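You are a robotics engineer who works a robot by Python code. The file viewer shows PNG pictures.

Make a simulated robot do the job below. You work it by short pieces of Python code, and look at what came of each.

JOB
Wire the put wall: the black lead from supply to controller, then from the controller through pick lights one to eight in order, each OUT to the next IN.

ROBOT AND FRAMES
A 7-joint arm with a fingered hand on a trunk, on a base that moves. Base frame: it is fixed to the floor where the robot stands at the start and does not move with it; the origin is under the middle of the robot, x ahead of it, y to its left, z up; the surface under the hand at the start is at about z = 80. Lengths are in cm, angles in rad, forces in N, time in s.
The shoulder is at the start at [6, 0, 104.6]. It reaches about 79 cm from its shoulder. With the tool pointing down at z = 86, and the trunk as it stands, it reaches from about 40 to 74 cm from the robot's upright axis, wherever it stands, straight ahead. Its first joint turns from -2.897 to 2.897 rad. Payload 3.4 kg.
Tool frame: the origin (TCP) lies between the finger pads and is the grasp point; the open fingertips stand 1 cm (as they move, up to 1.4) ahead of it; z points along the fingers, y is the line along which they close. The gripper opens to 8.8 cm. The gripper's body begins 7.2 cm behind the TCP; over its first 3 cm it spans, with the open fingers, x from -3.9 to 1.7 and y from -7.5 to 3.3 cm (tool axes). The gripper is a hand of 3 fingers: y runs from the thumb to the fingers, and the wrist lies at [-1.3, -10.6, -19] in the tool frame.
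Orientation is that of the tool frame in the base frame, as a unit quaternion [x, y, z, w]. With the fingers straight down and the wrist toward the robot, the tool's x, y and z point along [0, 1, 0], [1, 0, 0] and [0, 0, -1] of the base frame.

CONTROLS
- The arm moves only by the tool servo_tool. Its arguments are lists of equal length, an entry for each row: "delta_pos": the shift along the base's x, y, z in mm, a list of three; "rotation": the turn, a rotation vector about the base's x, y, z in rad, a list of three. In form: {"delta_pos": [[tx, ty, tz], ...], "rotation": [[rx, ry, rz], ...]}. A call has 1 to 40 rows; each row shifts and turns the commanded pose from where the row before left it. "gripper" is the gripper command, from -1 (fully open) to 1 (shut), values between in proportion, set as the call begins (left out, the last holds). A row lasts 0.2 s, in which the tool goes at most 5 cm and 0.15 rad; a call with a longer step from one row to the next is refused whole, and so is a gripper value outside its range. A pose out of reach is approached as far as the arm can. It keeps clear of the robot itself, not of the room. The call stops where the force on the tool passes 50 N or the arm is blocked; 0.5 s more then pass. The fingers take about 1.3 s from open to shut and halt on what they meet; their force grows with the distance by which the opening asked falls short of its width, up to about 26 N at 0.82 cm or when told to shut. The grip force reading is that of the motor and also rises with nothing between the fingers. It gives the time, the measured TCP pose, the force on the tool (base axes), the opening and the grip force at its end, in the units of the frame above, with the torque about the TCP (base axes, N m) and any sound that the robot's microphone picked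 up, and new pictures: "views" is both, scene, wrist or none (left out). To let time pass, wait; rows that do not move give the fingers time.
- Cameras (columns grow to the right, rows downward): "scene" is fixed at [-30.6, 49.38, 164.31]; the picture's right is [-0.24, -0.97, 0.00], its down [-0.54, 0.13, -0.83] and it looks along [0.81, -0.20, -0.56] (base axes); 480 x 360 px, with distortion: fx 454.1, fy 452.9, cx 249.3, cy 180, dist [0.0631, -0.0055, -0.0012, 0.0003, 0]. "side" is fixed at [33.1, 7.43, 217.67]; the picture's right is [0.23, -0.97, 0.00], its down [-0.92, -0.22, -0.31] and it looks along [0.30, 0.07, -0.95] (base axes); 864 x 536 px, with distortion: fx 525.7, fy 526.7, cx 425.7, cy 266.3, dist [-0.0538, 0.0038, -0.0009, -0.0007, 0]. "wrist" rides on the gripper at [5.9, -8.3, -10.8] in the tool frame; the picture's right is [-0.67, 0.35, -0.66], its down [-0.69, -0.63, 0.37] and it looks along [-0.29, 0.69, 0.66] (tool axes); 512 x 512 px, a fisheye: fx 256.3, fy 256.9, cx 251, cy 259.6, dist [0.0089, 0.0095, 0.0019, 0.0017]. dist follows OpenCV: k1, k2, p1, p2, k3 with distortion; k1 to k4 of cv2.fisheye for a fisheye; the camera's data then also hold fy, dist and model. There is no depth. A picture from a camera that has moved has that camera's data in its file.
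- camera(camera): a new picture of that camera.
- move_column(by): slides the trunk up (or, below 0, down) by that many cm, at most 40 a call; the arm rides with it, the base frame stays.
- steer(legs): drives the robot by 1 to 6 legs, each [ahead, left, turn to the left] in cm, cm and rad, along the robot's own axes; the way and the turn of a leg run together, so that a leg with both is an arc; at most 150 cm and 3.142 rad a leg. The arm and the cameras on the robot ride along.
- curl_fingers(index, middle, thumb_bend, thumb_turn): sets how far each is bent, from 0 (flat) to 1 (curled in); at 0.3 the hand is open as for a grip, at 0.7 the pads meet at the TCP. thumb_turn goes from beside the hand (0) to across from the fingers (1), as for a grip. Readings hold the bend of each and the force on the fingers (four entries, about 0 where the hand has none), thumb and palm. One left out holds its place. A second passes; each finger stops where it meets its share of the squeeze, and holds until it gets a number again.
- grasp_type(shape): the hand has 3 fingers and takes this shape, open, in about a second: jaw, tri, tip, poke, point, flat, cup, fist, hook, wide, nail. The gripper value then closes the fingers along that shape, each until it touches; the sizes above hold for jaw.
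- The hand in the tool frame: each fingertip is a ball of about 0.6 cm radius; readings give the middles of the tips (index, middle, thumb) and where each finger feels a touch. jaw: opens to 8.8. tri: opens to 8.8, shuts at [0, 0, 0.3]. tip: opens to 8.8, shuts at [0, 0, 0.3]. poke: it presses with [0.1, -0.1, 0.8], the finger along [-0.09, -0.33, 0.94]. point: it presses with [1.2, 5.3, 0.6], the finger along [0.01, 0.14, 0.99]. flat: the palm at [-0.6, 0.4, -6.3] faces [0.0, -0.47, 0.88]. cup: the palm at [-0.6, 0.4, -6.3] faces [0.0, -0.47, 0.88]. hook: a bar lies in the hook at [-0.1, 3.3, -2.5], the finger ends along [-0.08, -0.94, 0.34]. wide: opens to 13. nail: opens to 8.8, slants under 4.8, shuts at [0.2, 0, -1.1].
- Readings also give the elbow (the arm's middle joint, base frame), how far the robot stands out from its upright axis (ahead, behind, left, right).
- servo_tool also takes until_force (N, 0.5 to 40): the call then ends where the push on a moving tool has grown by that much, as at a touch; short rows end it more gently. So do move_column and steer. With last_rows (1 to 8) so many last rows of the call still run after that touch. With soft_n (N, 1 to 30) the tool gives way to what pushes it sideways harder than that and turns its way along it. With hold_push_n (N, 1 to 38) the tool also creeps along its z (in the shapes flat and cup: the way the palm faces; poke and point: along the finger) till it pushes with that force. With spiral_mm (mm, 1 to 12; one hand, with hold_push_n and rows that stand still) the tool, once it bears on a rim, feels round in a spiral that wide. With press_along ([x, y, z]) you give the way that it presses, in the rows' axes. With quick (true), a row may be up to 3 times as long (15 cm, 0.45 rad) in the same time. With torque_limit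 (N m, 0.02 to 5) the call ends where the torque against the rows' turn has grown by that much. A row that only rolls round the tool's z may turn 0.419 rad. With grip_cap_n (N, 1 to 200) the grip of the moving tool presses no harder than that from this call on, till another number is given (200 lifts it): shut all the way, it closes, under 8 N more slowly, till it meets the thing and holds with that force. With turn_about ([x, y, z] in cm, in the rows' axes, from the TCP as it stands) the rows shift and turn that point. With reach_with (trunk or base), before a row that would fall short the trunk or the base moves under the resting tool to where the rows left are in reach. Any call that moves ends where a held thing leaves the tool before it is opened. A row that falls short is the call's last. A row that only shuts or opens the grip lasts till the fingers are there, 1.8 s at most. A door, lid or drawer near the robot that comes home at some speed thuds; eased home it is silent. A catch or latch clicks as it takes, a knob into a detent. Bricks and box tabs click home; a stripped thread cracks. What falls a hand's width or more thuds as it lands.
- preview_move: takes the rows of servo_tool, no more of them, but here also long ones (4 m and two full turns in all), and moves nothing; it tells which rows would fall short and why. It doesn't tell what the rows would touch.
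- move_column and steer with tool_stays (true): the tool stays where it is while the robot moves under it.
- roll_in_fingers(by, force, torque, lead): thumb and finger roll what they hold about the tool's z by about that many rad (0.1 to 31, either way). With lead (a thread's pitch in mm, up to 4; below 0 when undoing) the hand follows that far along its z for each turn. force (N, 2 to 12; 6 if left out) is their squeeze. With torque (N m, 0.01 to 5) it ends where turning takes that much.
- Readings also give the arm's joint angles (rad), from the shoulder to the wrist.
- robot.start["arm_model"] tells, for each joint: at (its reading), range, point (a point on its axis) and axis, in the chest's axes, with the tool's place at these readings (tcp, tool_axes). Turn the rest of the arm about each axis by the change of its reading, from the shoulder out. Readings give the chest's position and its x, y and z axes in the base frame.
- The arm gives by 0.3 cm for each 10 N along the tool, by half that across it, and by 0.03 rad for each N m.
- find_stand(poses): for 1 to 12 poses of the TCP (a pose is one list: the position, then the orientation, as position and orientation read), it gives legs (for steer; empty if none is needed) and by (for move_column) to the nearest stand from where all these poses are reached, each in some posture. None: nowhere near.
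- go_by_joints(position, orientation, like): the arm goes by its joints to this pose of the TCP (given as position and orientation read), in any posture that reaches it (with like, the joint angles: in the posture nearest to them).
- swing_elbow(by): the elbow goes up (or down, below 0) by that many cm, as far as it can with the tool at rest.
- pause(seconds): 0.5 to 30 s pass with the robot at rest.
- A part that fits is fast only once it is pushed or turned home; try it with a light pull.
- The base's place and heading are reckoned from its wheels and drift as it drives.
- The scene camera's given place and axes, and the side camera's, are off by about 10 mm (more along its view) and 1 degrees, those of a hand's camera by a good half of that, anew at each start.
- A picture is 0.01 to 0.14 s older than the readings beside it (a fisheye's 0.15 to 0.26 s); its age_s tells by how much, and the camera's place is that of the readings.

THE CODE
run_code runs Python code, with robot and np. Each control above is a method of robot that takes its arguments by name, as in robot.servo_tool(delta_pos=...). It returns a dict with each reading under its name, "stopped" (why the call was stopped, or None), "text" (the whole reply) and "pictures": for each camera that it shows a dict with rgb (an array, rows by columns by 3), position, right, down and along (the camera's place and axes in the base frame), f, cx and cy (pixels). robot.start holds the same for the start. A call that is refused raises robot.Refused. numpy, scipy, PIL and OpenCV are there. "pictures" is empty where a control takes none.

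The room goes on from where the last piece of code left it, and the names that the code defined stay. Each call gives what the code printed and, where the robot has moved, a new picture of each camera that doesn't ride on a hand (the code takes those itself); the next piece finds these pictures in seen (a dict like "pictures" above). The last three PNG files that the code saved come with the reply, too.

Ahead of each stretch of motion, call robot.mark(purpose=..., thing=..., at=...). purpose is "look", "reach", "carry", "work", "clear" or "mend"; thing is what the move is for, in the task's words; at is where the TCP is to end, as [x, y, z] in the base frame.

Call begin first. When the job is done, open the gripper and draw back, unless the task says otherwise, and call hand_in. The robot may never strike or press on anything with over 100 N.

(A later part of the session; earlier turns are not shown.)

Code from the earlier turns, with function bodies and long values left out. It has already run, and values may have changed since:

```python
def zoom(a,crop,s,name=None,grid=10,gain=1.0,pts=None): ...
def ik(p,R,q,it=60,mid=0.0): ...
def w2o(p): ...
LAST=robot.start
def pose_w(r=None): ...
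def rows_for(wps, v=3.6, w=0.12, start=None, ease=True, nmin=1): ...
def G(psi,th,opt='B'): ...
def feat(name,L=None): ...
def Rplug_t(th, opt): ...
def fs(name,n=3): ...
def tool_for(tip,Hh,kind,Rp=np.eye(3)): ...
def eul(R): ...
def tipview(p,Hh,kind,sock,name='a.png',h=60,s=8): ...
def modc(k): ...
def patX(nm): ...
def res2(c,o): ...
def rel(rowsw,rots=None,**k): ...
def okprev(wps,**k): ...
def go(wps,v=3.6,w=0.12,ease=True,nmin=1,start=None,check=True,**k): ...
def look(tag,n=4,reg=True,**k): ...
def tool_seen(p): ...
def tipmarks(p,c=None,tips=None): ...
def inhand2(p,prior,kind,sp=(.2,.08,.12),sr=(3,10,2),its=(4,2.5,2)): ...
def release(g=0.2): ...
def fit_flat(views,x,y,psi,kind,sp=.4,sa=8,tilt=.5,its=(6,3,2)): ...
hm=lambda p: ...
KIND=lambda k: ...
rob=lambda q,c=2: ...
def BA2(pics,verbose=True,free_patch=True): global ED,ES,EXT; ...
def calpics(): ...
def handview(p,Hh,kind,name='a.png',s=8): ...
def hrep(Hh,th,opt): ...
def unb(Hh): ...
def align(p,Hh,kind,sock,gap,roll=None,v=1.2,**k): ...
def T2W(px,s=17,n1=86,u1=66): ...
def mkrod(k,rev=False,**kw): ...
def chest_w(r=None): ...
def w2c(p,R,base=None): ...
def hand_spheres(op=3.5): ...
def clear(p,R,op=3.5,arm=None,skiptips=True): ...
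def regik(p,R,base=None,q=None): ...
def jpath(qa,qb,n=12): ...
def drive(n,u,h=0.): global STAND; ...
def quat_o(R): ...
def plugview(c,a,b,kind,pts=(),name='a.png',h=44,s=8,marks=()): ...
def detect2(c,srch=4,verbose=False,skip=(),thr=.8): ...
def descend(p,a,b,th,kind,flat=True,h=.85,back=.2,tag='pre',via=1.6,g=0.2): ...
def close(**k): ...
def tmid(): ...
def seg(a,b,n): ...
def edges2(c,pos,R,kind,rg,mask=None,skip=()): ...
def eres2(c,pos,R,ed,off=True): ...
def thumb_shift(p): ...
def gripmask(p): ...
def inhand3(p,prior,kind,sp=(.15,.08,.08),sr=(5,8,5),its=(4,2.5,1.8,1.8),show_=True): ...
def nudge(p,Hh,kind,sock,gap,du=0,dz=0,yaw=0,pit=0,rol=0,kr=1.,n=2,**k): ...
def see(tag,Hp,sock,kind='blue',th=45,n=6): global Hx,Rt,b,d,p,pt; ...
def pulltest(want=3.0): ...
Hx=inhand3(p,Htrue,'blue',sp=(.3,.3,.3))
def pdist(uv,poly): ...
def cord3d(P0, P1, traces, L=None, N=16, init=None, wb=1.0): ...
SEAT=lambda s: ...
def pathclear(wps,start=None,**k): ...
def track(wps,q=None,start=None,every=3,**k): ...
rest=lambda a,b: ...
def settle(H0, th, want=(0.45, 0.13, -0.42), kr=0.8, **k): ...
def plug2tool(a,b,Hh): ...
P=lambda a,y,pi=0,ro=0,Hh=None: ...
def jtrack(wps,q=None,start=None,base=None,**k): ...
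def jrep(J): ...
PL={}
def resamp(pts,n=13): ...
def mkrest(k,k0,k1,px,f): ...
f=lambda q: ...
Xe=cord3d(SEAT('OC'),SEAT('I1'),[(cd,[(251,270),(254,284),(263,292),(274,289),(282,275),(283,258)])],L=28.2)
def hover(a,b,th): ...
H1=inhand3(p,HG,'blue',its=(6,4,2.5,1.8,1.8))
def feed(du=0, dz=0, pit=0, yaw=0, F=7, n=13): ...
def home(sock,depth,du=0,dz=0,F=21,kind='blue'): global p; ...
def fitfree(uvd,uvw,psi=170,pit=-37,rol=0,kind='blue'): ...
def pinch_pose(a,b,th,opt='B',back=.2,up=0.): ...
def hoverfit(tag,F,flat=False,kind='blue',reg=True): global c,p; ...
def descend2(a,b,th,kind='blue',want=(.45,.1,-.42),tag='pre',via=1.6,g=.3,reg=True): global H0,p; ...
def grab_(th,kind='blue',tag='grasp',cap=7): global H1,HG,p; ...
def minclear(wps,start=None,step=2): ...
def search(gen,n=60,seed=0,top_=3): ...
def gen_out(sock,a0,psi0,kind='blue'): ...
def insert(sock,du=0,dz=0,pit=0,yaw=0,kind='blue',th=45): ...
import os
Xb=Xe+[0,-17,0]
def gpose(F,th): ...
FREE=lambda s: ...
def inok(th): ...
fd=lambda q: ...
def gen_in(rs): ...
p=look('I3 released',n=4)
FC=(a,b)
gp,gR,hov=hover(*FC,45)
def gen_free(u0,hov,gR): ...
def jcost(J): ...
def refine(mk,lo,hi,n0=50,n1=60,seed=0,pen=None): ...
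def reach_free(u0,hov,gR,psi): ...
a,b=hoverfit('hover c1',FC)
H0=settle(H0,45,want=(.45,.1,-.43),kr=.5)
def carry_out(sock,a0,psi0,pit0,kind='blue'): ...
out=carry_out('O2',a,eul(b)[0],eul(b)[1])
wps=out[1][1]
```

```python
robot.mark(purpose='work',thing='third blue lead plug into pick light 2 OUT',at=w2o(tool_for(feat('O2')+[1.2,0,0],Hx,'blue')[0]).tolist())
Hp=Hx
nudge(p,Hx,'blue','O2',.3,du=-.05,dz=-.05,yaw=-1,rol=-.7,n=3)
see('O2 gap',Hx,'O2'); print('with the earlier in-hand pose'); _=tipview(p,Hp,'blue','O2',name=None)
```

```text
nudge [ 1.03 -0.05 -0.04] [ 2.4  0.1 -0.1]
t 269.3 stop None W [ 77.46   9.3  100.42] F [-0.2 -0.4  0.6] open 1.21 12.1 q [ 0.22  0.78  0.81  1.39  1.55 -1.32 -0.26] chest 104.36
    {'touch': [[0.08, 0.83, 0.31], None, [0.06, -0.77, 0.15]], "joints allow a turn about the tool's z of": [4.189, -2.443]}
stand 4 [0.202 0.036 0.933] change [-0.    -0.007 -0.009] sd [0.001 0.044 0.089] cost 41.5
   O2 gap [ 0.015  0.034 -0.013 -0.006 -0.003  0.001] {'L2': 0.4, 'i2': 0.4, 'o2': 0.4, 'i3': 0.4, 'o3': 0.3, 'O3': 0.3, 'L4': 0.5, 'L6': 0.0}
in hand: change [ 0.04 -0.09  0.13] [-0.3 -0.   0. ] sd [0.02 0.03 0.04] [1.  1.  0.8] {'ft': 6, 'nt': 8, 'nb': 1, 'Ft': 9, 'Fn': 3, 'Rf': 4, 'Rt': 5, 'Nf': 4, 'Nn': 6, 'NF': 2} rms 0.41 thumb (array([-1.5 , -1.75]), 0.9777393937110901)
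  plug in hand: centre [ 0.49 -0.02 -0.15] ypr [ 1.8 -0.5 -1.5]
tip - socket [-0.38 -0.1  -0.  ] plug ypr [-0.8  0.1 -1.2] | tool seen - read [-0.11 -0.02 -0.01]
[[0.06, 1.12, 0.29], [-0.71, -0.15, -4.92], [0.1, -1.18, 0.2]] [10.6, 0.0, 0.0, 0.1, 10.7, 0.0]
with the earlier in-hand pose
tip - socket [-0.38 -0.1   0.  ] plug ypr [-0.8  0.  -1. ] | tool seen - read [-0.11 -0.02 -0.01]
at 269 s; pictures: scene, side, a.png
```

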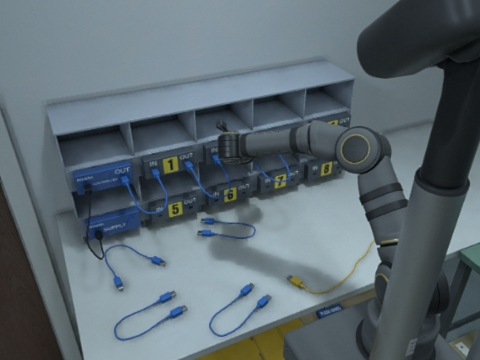

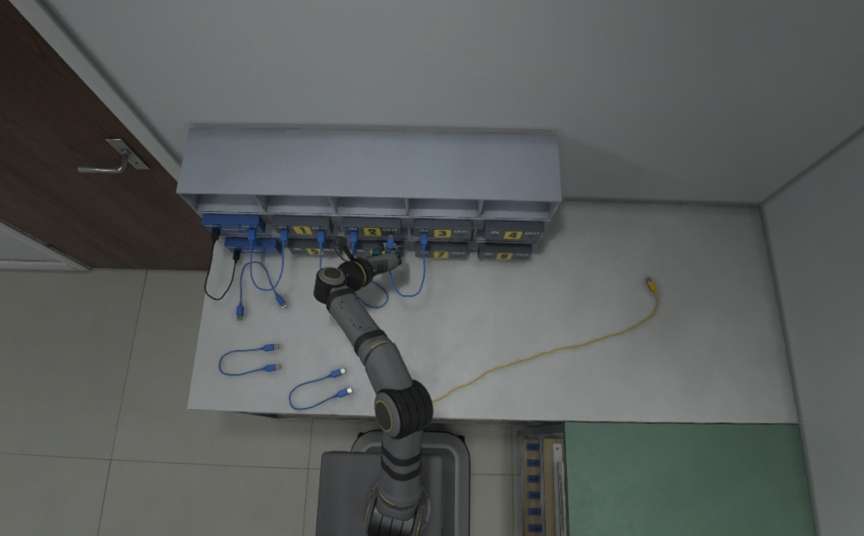

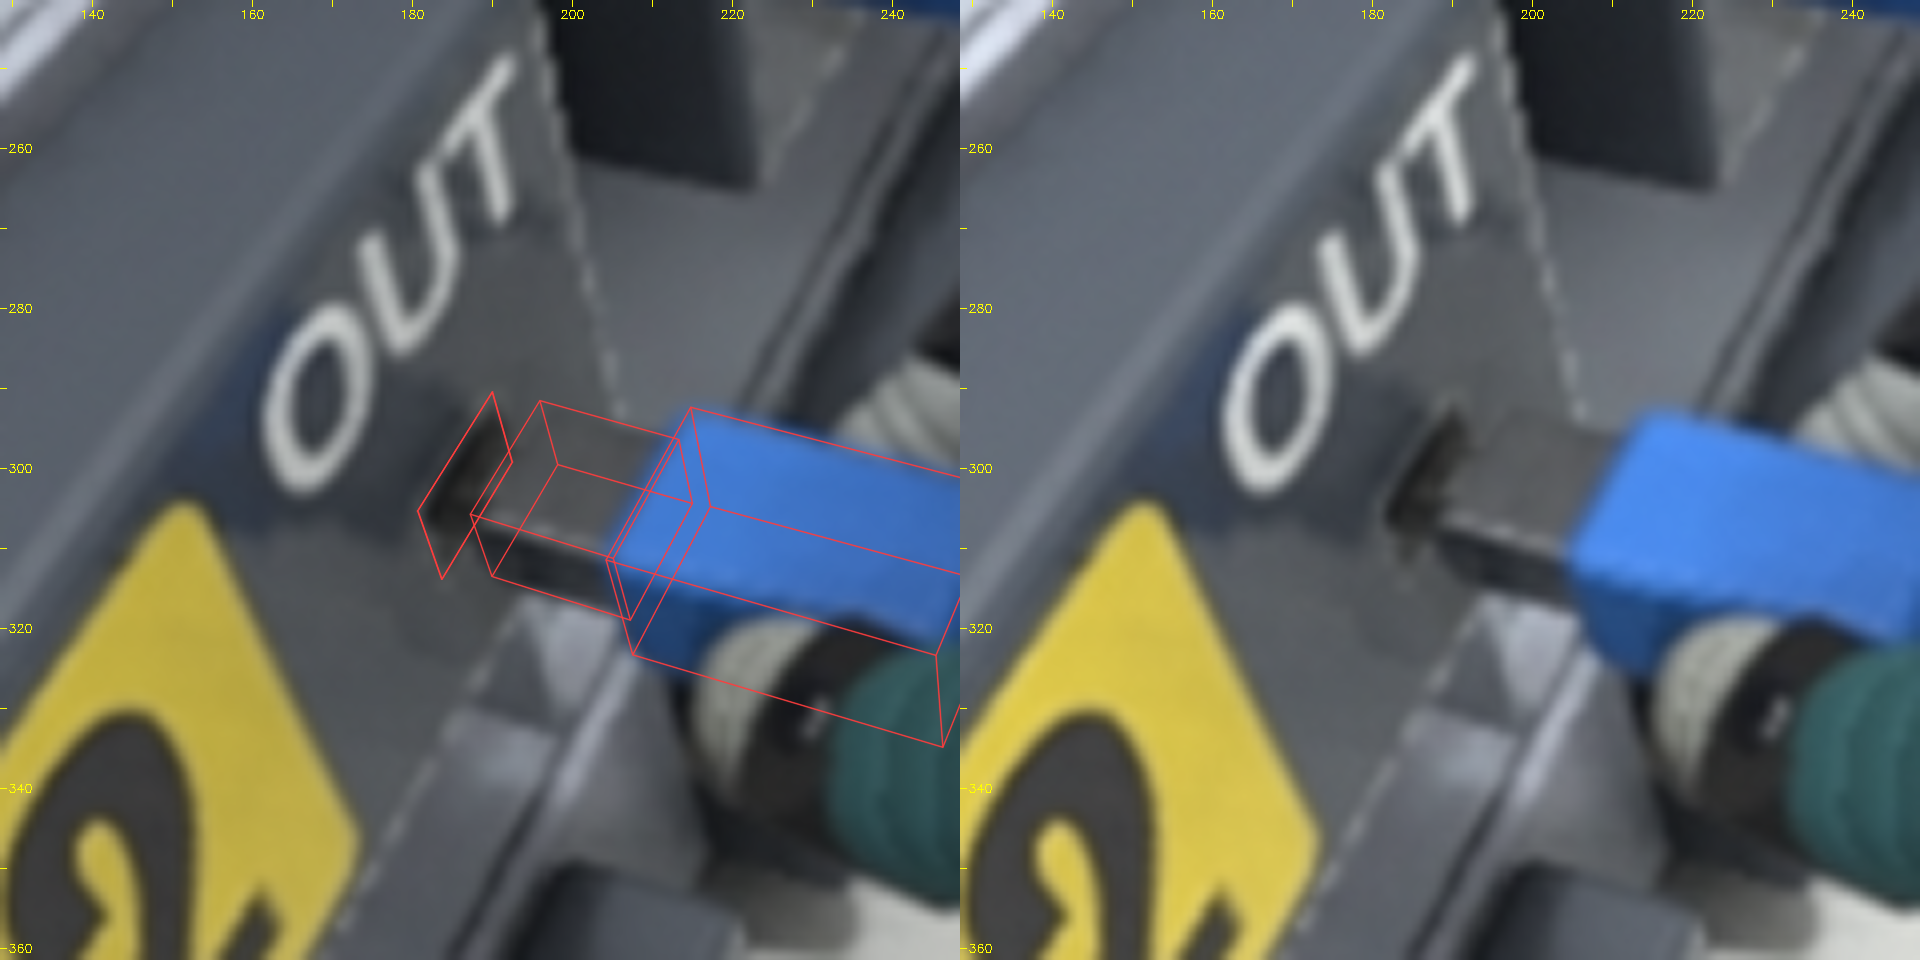

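```python
insert('O2',du=.05,dz=-.04)
```

```text
t 272.7 stop stopped in row 15: the force on the tool changed by as much as was asked; the commanded pose now lies on the row's line, as far along as the tool got W [ 78.56   9.21 100.62] F [-4.6  0.6 -1. ] open 1.25 11.8 q [ 0.19  0.82  0.8   1.32  1.54 -1.32 -0.3 ] chest 104.36
    {'touch': [[0.06, 0.78, 0.24], None, [0.1, -0.77, 0.18]], "joints allow a turn about the tool's z of": [4.189, -2.269], 'stopped in row 15': "the force on the tool changed by as much as was asked; the commanded pose now lies on the row's line, as far along as the tool got"}
stand 4 [0.203 0.044 0.943] change [0.    0.008 0.01 ] sd [0.001 0.045 0.088] cost 40.5
   O2 fed [ 0.002 -0.086  0.007 -0.001  0.001 -0.001] {'L2': 0.4, 'i2': 0.3, 'o2': 0.2, 'i3': 0.3, 'o3': 0.2, 'L4': 0.4, 'L6': 0.1}
in hand: change [-0.04 -0.08  0.09] [-1.3 -0.2  1.2] sd [0.02 0.03 0.04] [1.  1.1 1. ] {'ft': 6, 'nt': 6, 'nb': 1, 'Ft': 9, 'Fn': 5, 'Rf': 4, 'Rt': 3, 'Nf': 4, 'Nn': 3, 'NF': 3} rms 0.29 thumb (array([-0.5, -1.5]), 0.9786710739135742)
  plug in hand: centre [ 0.42 -0.01 -0.19] ypr [ 3.  -0.3 -2.8]
tip - socket [ 0.67 -0.06  0.01] plug ypr [ 0.3  0.  -2.3] | tool seen - read [-0.06  0.09 -0.15]
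[[0.06, 1.12, 0.29], [-0.71, -0.15, -4.92], [0.0, -1.17, 0.16]] [10.8, 0.1, 0.0, 0.0, 11.0, 0.0]
t 275.5 stop None W [ 79.52   9.23 100.66] F [-19.1   0.1   1.6] open 1.07 26.4 q [ 0.16  0.87  0.79  1.23  1.54 -1.33 -0.34] chest 104.44
    {'touch': [[-0.01, 0.88, 0.33], None, [-0.31, -0.69, 0.14]], "joints allow a turn about the tool's z of": [1.047, -2.269], 'heard': 'snap'}
t 276.8 stop None W [ 79.23   9.25 100.5 ] F [2.9 0.1 3.3] open 1.06 25.9 q [ 0.18  0.84  0.79  1.29  1.54 -1.32 -0.31] chest 104.38
    {'mean force': [2.09, 0.15, 2.81], 'touch': [[-0.04, 0.85, 0.31], None, [-0.13, -0.75, 0.15]], "joints allow a turn about the tool's z of": [4.189, -2.269]}
PULL 1.16 [ 2.1 -0.3  2.8] None
stand 4 [0.203 0.048 0.951] change [0.    0.004 0.008] sd [0.001 0.046 0.088] cost 39.1
   O2 home [ 0.005 -0.008 -0.02   0.002  0.001 -0.   ] {'L2': 0.3, 'i2': 0.2, 'o2': 0.4, 'i3': 0.4, 'o3': 0.3, 'L6': 0.1, 'O6': 0.3}
at 277 s; pictures: scene, side, b.png, a.png
```

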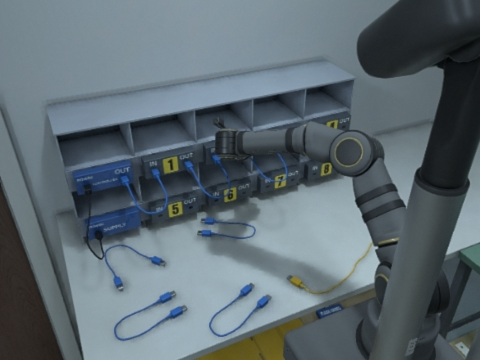

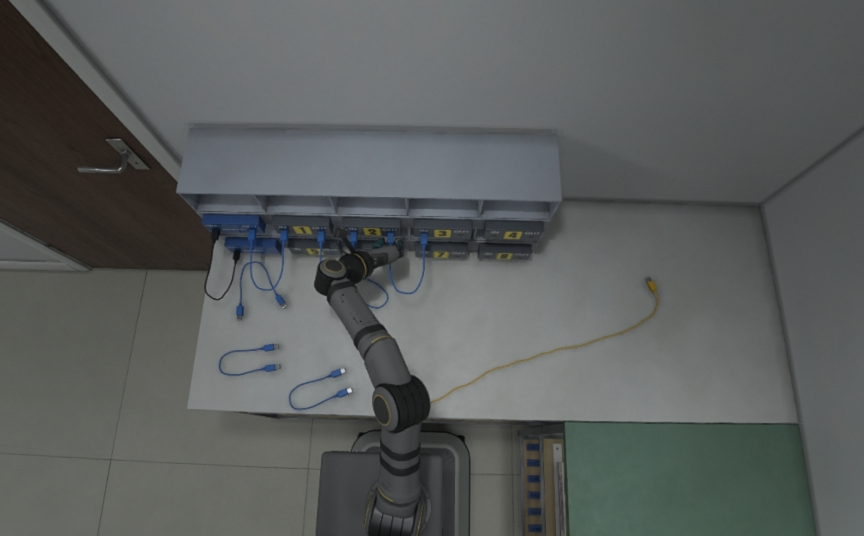

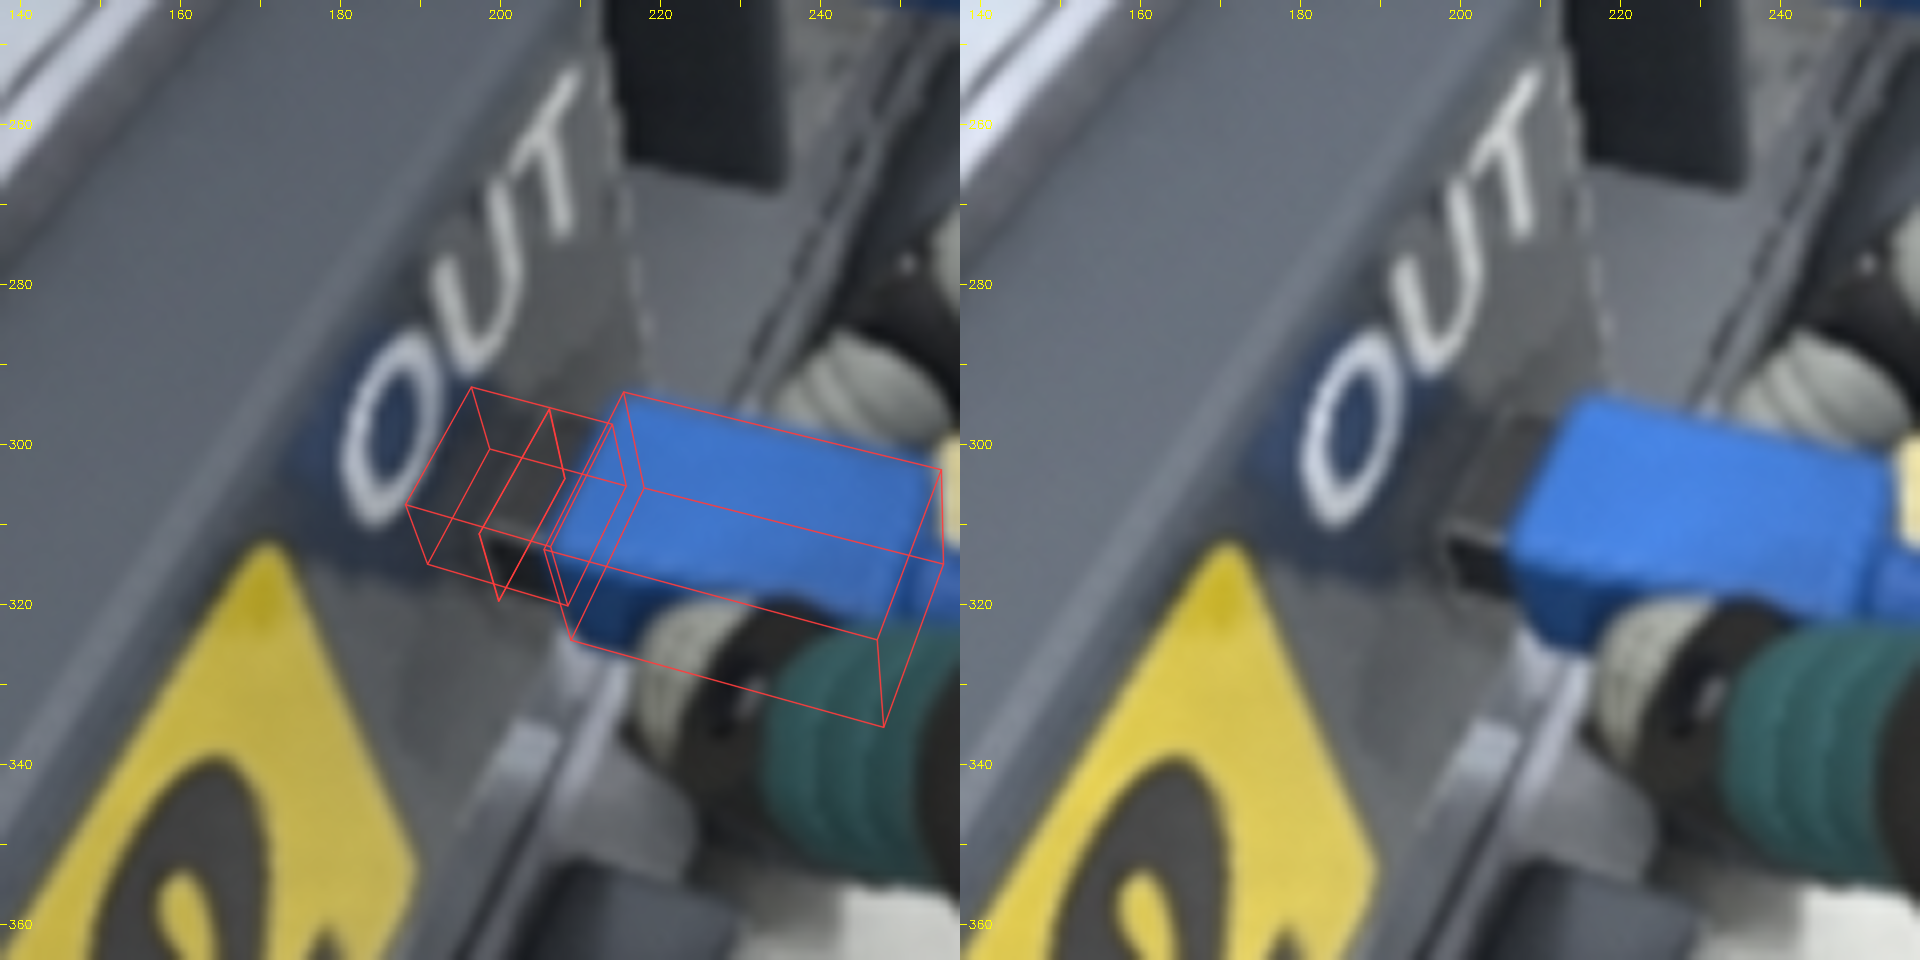

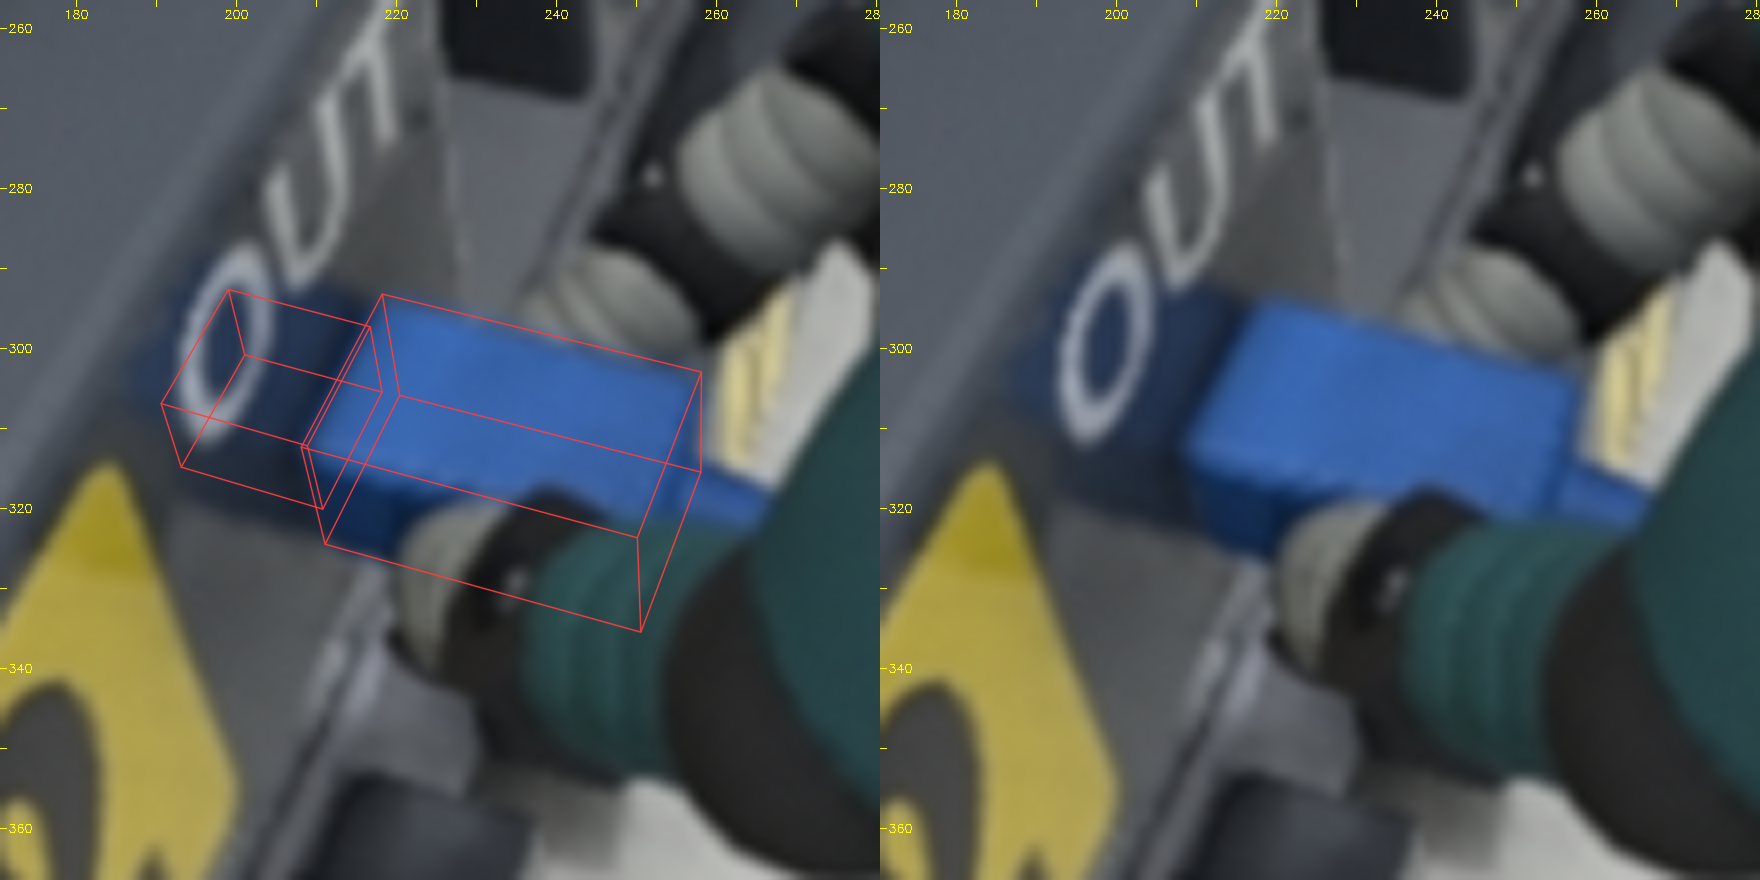

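```python
robot.mark(purpose='clear',thing='third blue lead plug in pick light 2 OUT',at=w2o(pose_w()[0]).tolist())
release(0.25)
cd=fs('side',6); cs=fs('scene',4)
Xb=cord3d(SEAT('O1'),SEAT('I2'),[(cs,[(192,172),(201,186),(211,196),(221,197),(229,187),(228,177)]),(cd,[(320,262),(321,277),(325,287),(332,291),(340,291),(347,286),(352,270)])],L=28.1); print(Xb[::8].round(1))
Xc=Xb+[0,-17,0]; SOFT={'e':Xe,'b':Xb,'c':Xc}
def fullclear(wps,op=3.,start=None,q=None,skip=2):
    dp,dr,PP,RR=rows_for(wps,start=start); q=np.array(LAST['joint angles'] if q is None else q); cp,cR=chest_w(); m={}
    for i,(x,R) in enumerate(zip(PP,RR.as_matrix())):
        q,e,pts=ik(*w2c(x,R,None),q,12)
        if i<skip: continue
        for kk,vv in clear(x,R,op,arm=(cp+cR@pts[5],cp+cR@pts[3])).items():
            if kk not in m or vv[0]<m[kk][0][0]: m[kk]=(vv,i)
    return m
th=55; a,b=PL['a1']; gp,gR=gpose(PL['a1'],th); hov=gp+b@np.array([-3.6,1.6,2.3]); p0,R0=pose_w(); print(hov,clear(hov,gR,3.),clear(gp,gR,2.6))
mk=lambda q:[(p0+[-2.5,0.3,2.6],None),([q[0],q[1],q[2]],G(q[3],q[4])),([q[5],q[6],q[7]],G(q[8],q[9])),([q[10],q[11],84.5],G(58,55)),(hov,gR)]
pen=lambda w:sum(max(0,1.6-v[0][0]) for k,v in fullclear(w).items() if k!='hard')
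out=refine(mk,[66,10,101,0,40,60,11,90,25,45,66,13],[71,14,104,30,52,66,17,97,60,58,70,18],n0=25,n1=35,pen=pen); print(fullclear(out[0][1]))
```

```text
t 279.1 stop None W [ 79.18   9.22 100.55] F [-0.3  1.   0.2] open 3.35 0.2 q [ 0.18  0.84  0.79  1.28  1.54 -1.32 -0.31] chest 104.37
    {'mean force': [0.52, 0.19, 0.37], "joints allow a turn about the tool's z of": [1.745, -2.269]}
cord fit [np.float64(0.8), np.float64(0.7)]
[[ 78.1  26.3 100.3]
 [ 74.6  26.2  99.9]
 [ 71.3  26.   98.8]
 [ 68.1  25.1  97.5]
 [ 66.5  22.2  96.9]
 [ 68.1  19.3  97.7]
 [ 71.2  18.2  98.9]
 [ 74.6  18.2 100. ]
 [ 78.1  18.3 100.3]]
[74.425 18.987 83.403] {'hard': (3.1, 3, '6'), 'b': (1.9, 22)} {'hard': (0.1, 3, '6'), 'b': (1.7, 22)}
4.83 [ 68.  13. 103.  22.  43.  65.  16.  90.  27.  47.  69.  18.]
n 17 len 3.79 vmax 0.22 lim 0.31 err 0.01 q [ 0.51  1.04  0.73  1.83 -0.03 -0.55  0.48] elbow z min 11.0
    {'hard': 3.1}
5.0 [ 68.  12. 103.  22.  43.  66.  17.  90.  25.  49.  69.  18.]
n 18 len 3.98 vmax 0.21 lim 0.34 err 0.01 q [ 0.49  1.02  0.71  1.83 -0.04 -0.55  0.52] elbow z min 11.0
    {'hard': 3.0, 'b': 1.9}
{'hard': ((3.1, 11, '2'), 2), 'b': ((1.9, 22), 17)}
at 279 s; pictures: scene, side
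```

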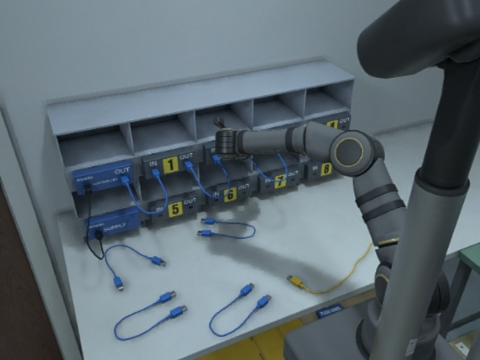

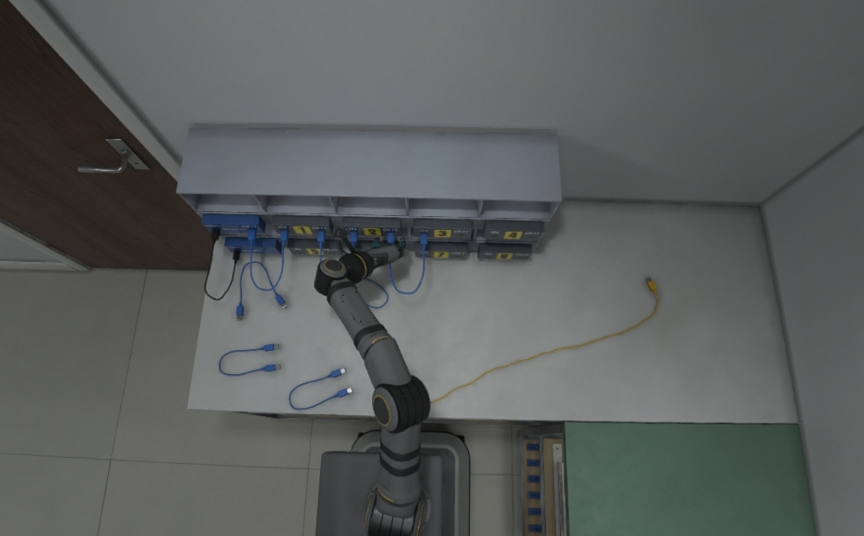

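```python
robot.mark(purpose='reach',thing='fourth blue lead, right plug',at=w2o(gp).tolist())
go(out[0][1],gripper=0.3,v=2.8,w=.1)
a,b=hoverfit('hover a1',PL['a1'],flat=True)
zoom(p['flt'],(0,0,512,512),2,'b.png',gain=1.3,grid=20);
```

```text
t 283.6 stop None W [74.26 18.9  83.3 ] F [-0.3  0.7 -0.2] open 3.29 0.0 q [ 0.52  1.04  0.74  1.83 -0.04 -0.55  0.48] chest 104.42
    {"joints allow a turn about the tool's z of": [0.524, -2.618]}
   err [-0.16 -0.09 -0.1 ] [-0.06  0.05  0.1 ]
stand 4 [0.202 0.104 1.008] change [-0.001  0.056  0.057] sd [0.001 0.047 0.085] cost 59.4
   hover a1 [-0.388  0.07   0.042  0.002  0.001  0.001] {'L5': 0.2, 'i5': 0.4, 'o5': 0.3, 'I5': 0.3, 'O5': 0.3, 'L6': 0.2, 'i6': 0.2, 'o6': 0.2, 'I6': 0.4, 'O6': 0.4, 'L7': 0.1, 'i7': 0.4, 'o7': 0.3, 'I7': 0.3, 'O7': 0.2}
[77.81 21.84 80.68] [59.3 -0.  -0. ] [ 0.1  -0.04 -0.   -0.04  0.05 -1.16] [0.04 0.04 0.05 0.49 0.49 0.92] 0.37 43
at 284 s; pictures: scene, side, a.png, b.png
```

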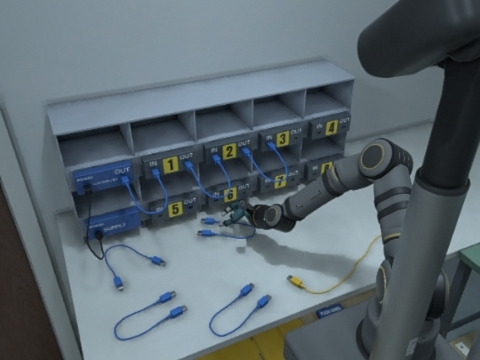

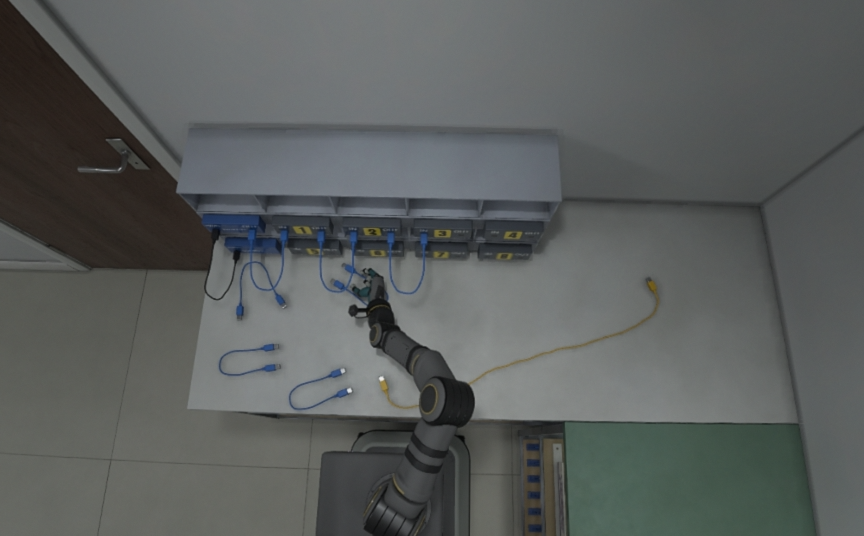

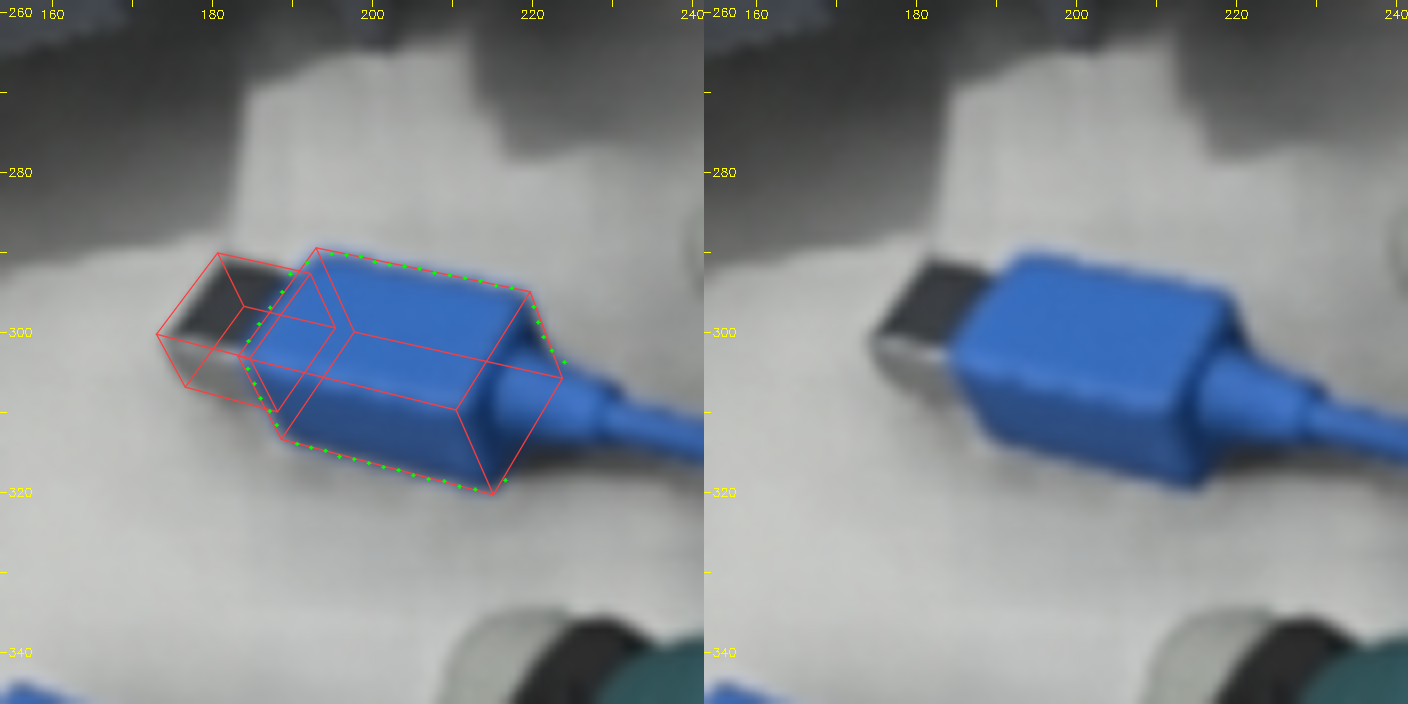

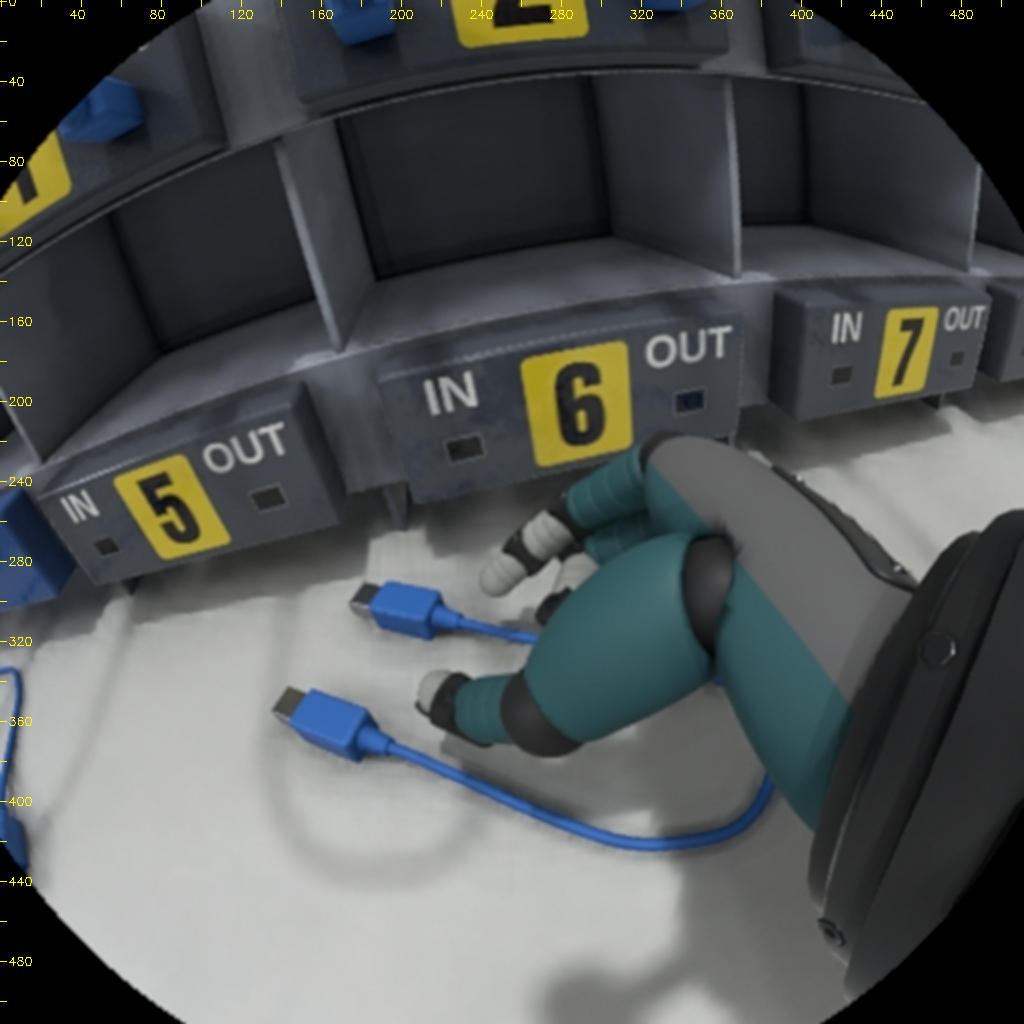

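```python
descend2(a,b,55,want=(.48,.08,-.41),tag='pre a1',g=.38)
print(LAST.get('touch'))
if inok(55): grab_(55,tag='grasp a1')
```

```text
clear {'hard': (-0.1, 3, '6'), 'b': (1.7, 22)}
t 285.2 stop None W [78.17 21.21 81.24] F [0.2 0.4 0.7] open 2.77 0.1 q [ 0.36  1.16  0.68  1.6   0.04 -0.51  0.45] chest 104.42
    {"joints allow a turn about the tool's z of": [0.524, -1.92]}
   err [ 0.54 -0.18  0.15] [ 0.24 -0.04  0.06]
stand 4 [0.202 0.12  1.021] change [-0.     0.016  0.013] sd [0.001 0.052 0.093] cost 66.2
   pre a1 [-0.    -0.044  0.29   0.002 -0.007  0.002] {'L5': 0.3, 'o5': 0.1, 'I5': 0.3, 'O5': 0.1, 'L6': 0.5, 'i6': 0.2, 'o6': 0.2, 'I6': 0.6, 'O6': 0.4, 'i7': 0.3, 'I7': 0.6}
in hand: change [-0.01 -0.    0.03] [-2.3  1.1 -0.2] sd [0.04 0.05 0.07] [1.2 0.8 0.7] {'ft': 14, 'nt': 3, 'nb': 0, 'Ft': 9, 'Fn': 4, 'Rf': 4, 'Rt': 5, 'Nf': 6, 'Nn': 6, 'NF': 6} rms 0.17 thumb (array([-5.5, 10. ]), 0.9831899404525757)
  plug in hand: centre [ 0.37  0.5  -0.73] ypr [-0.3 -1.5 -2.1]
[[-0.03, 1.87, 0.36], [-0.67, -0.27, -3.89], [-0.05, -2.01, 0.2]] [0.1, 0.0, 0.0, 0.0, 0.1, 0.0]
None
at 285 s; pictures: scene, side, a.png
```

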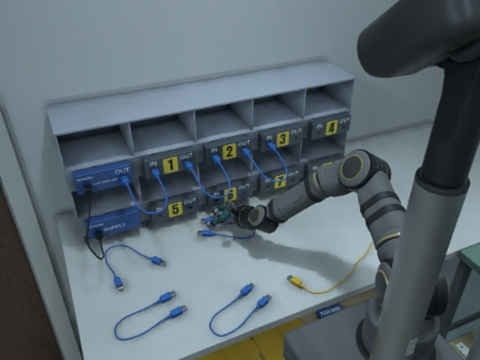

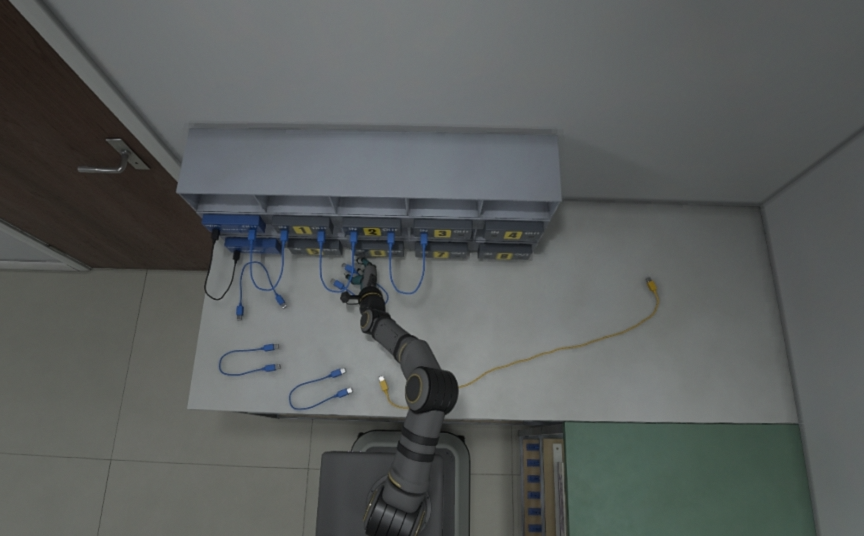

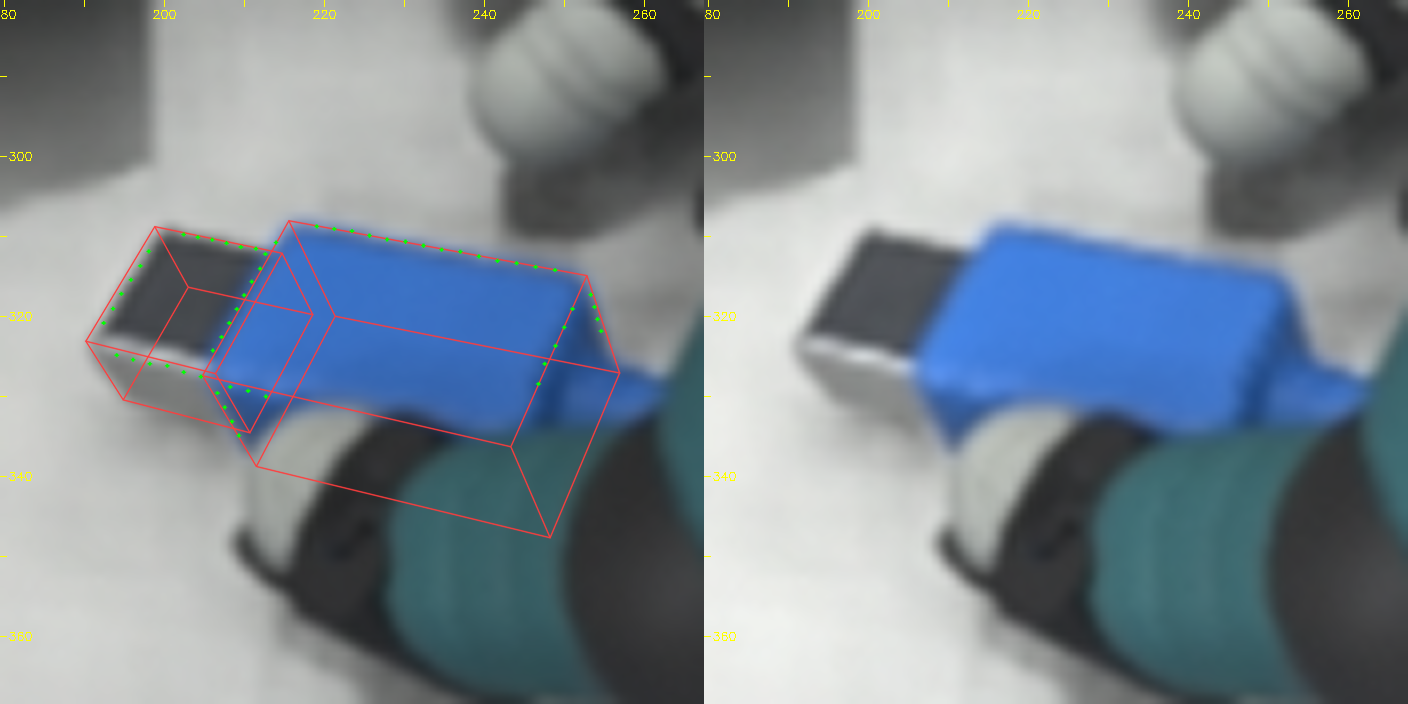

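```python
def relook(th,kind='blue',tag='again'):
    global p,H0
    p=look(tag,n=6,reg=False); H0=inhand3(p,H0,kind,sp=(.15,.1,.1),its=(6,4,2.5,1.8,1.8)); hrep(H0,th,'B'); handview(p,H0,kind,'a.png'); print(LAST['finger forces'],LAST.get('touch'))
relook(55)
H0=settle(H0,55,want=(.48,.08,-.43),kr=.4)
relook(55)
if inok(55): grab_(55,tag='grasp a1')
```

```text
in hand: change [-0.  0.  0.] [-0.2  0.  -0. ] sd [0.04 0.04 0.06] [1.2 0.8 0.7] {'ft': 14, 'nt': 3, 'nb': 0, 'Ft': 9, 'Fn': 4, 'Rf': 4, 'Rt': 5, 'Nf': 6, 'Nn': 6, 'NF': 6} rms 0.17 thumb (array([-5.5, 10. ]), 0.9826627373695374)
  plug in hand: centre [ 0.37  0.5  -0.73] ypr [-0.3 -1.5 -2.3]
[0.1, 0.0, 0.0, 0.0, 0.1, 0.0] None
settle [-0.43  0.13 -0.29] [-1.  -0.5 -0.1]
t 286.1 stop None W [77.72 21.27 80.81] F [-0.2 -0.1  1.3] open 2.81 0.1 q [ 0.35  1.16  0.67  1.61  0.04 -0.54  0.44] chest 104.42
    {'touch': [None, None, [-0.47, -2.18, 1.05]], "joints allow a turn about the tool's z of": [0.524, -1.92]}
in hand: change [-0.15  0.    0.12] [ 0.5 -1.9  1.7] sd [0.03 0.04 0.05] [0.8 0.7 0.6] {'ft': 7, 'nt': 13, 'nb': 0, 'Ft': 9, 'Fn': 5, 'Rf': 4, 'Rt': 7, 'Nf': 6, 'Nn': 6, 'NF': 6} rms 0.29 thumb (array([-5.75, 10.  ]), 0.9838221073150635)
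  plug in hand: centre [ 0.33  0.09 -0.31] ypr [ 1.5  0.9 -0.8]
[0.0, 0.1, 0.0, 0.0, 0.9, 0.0] [None, None, [-0.47, -2.18, 1.05]]
at 286 s; pictures: scene, side, a.png
```

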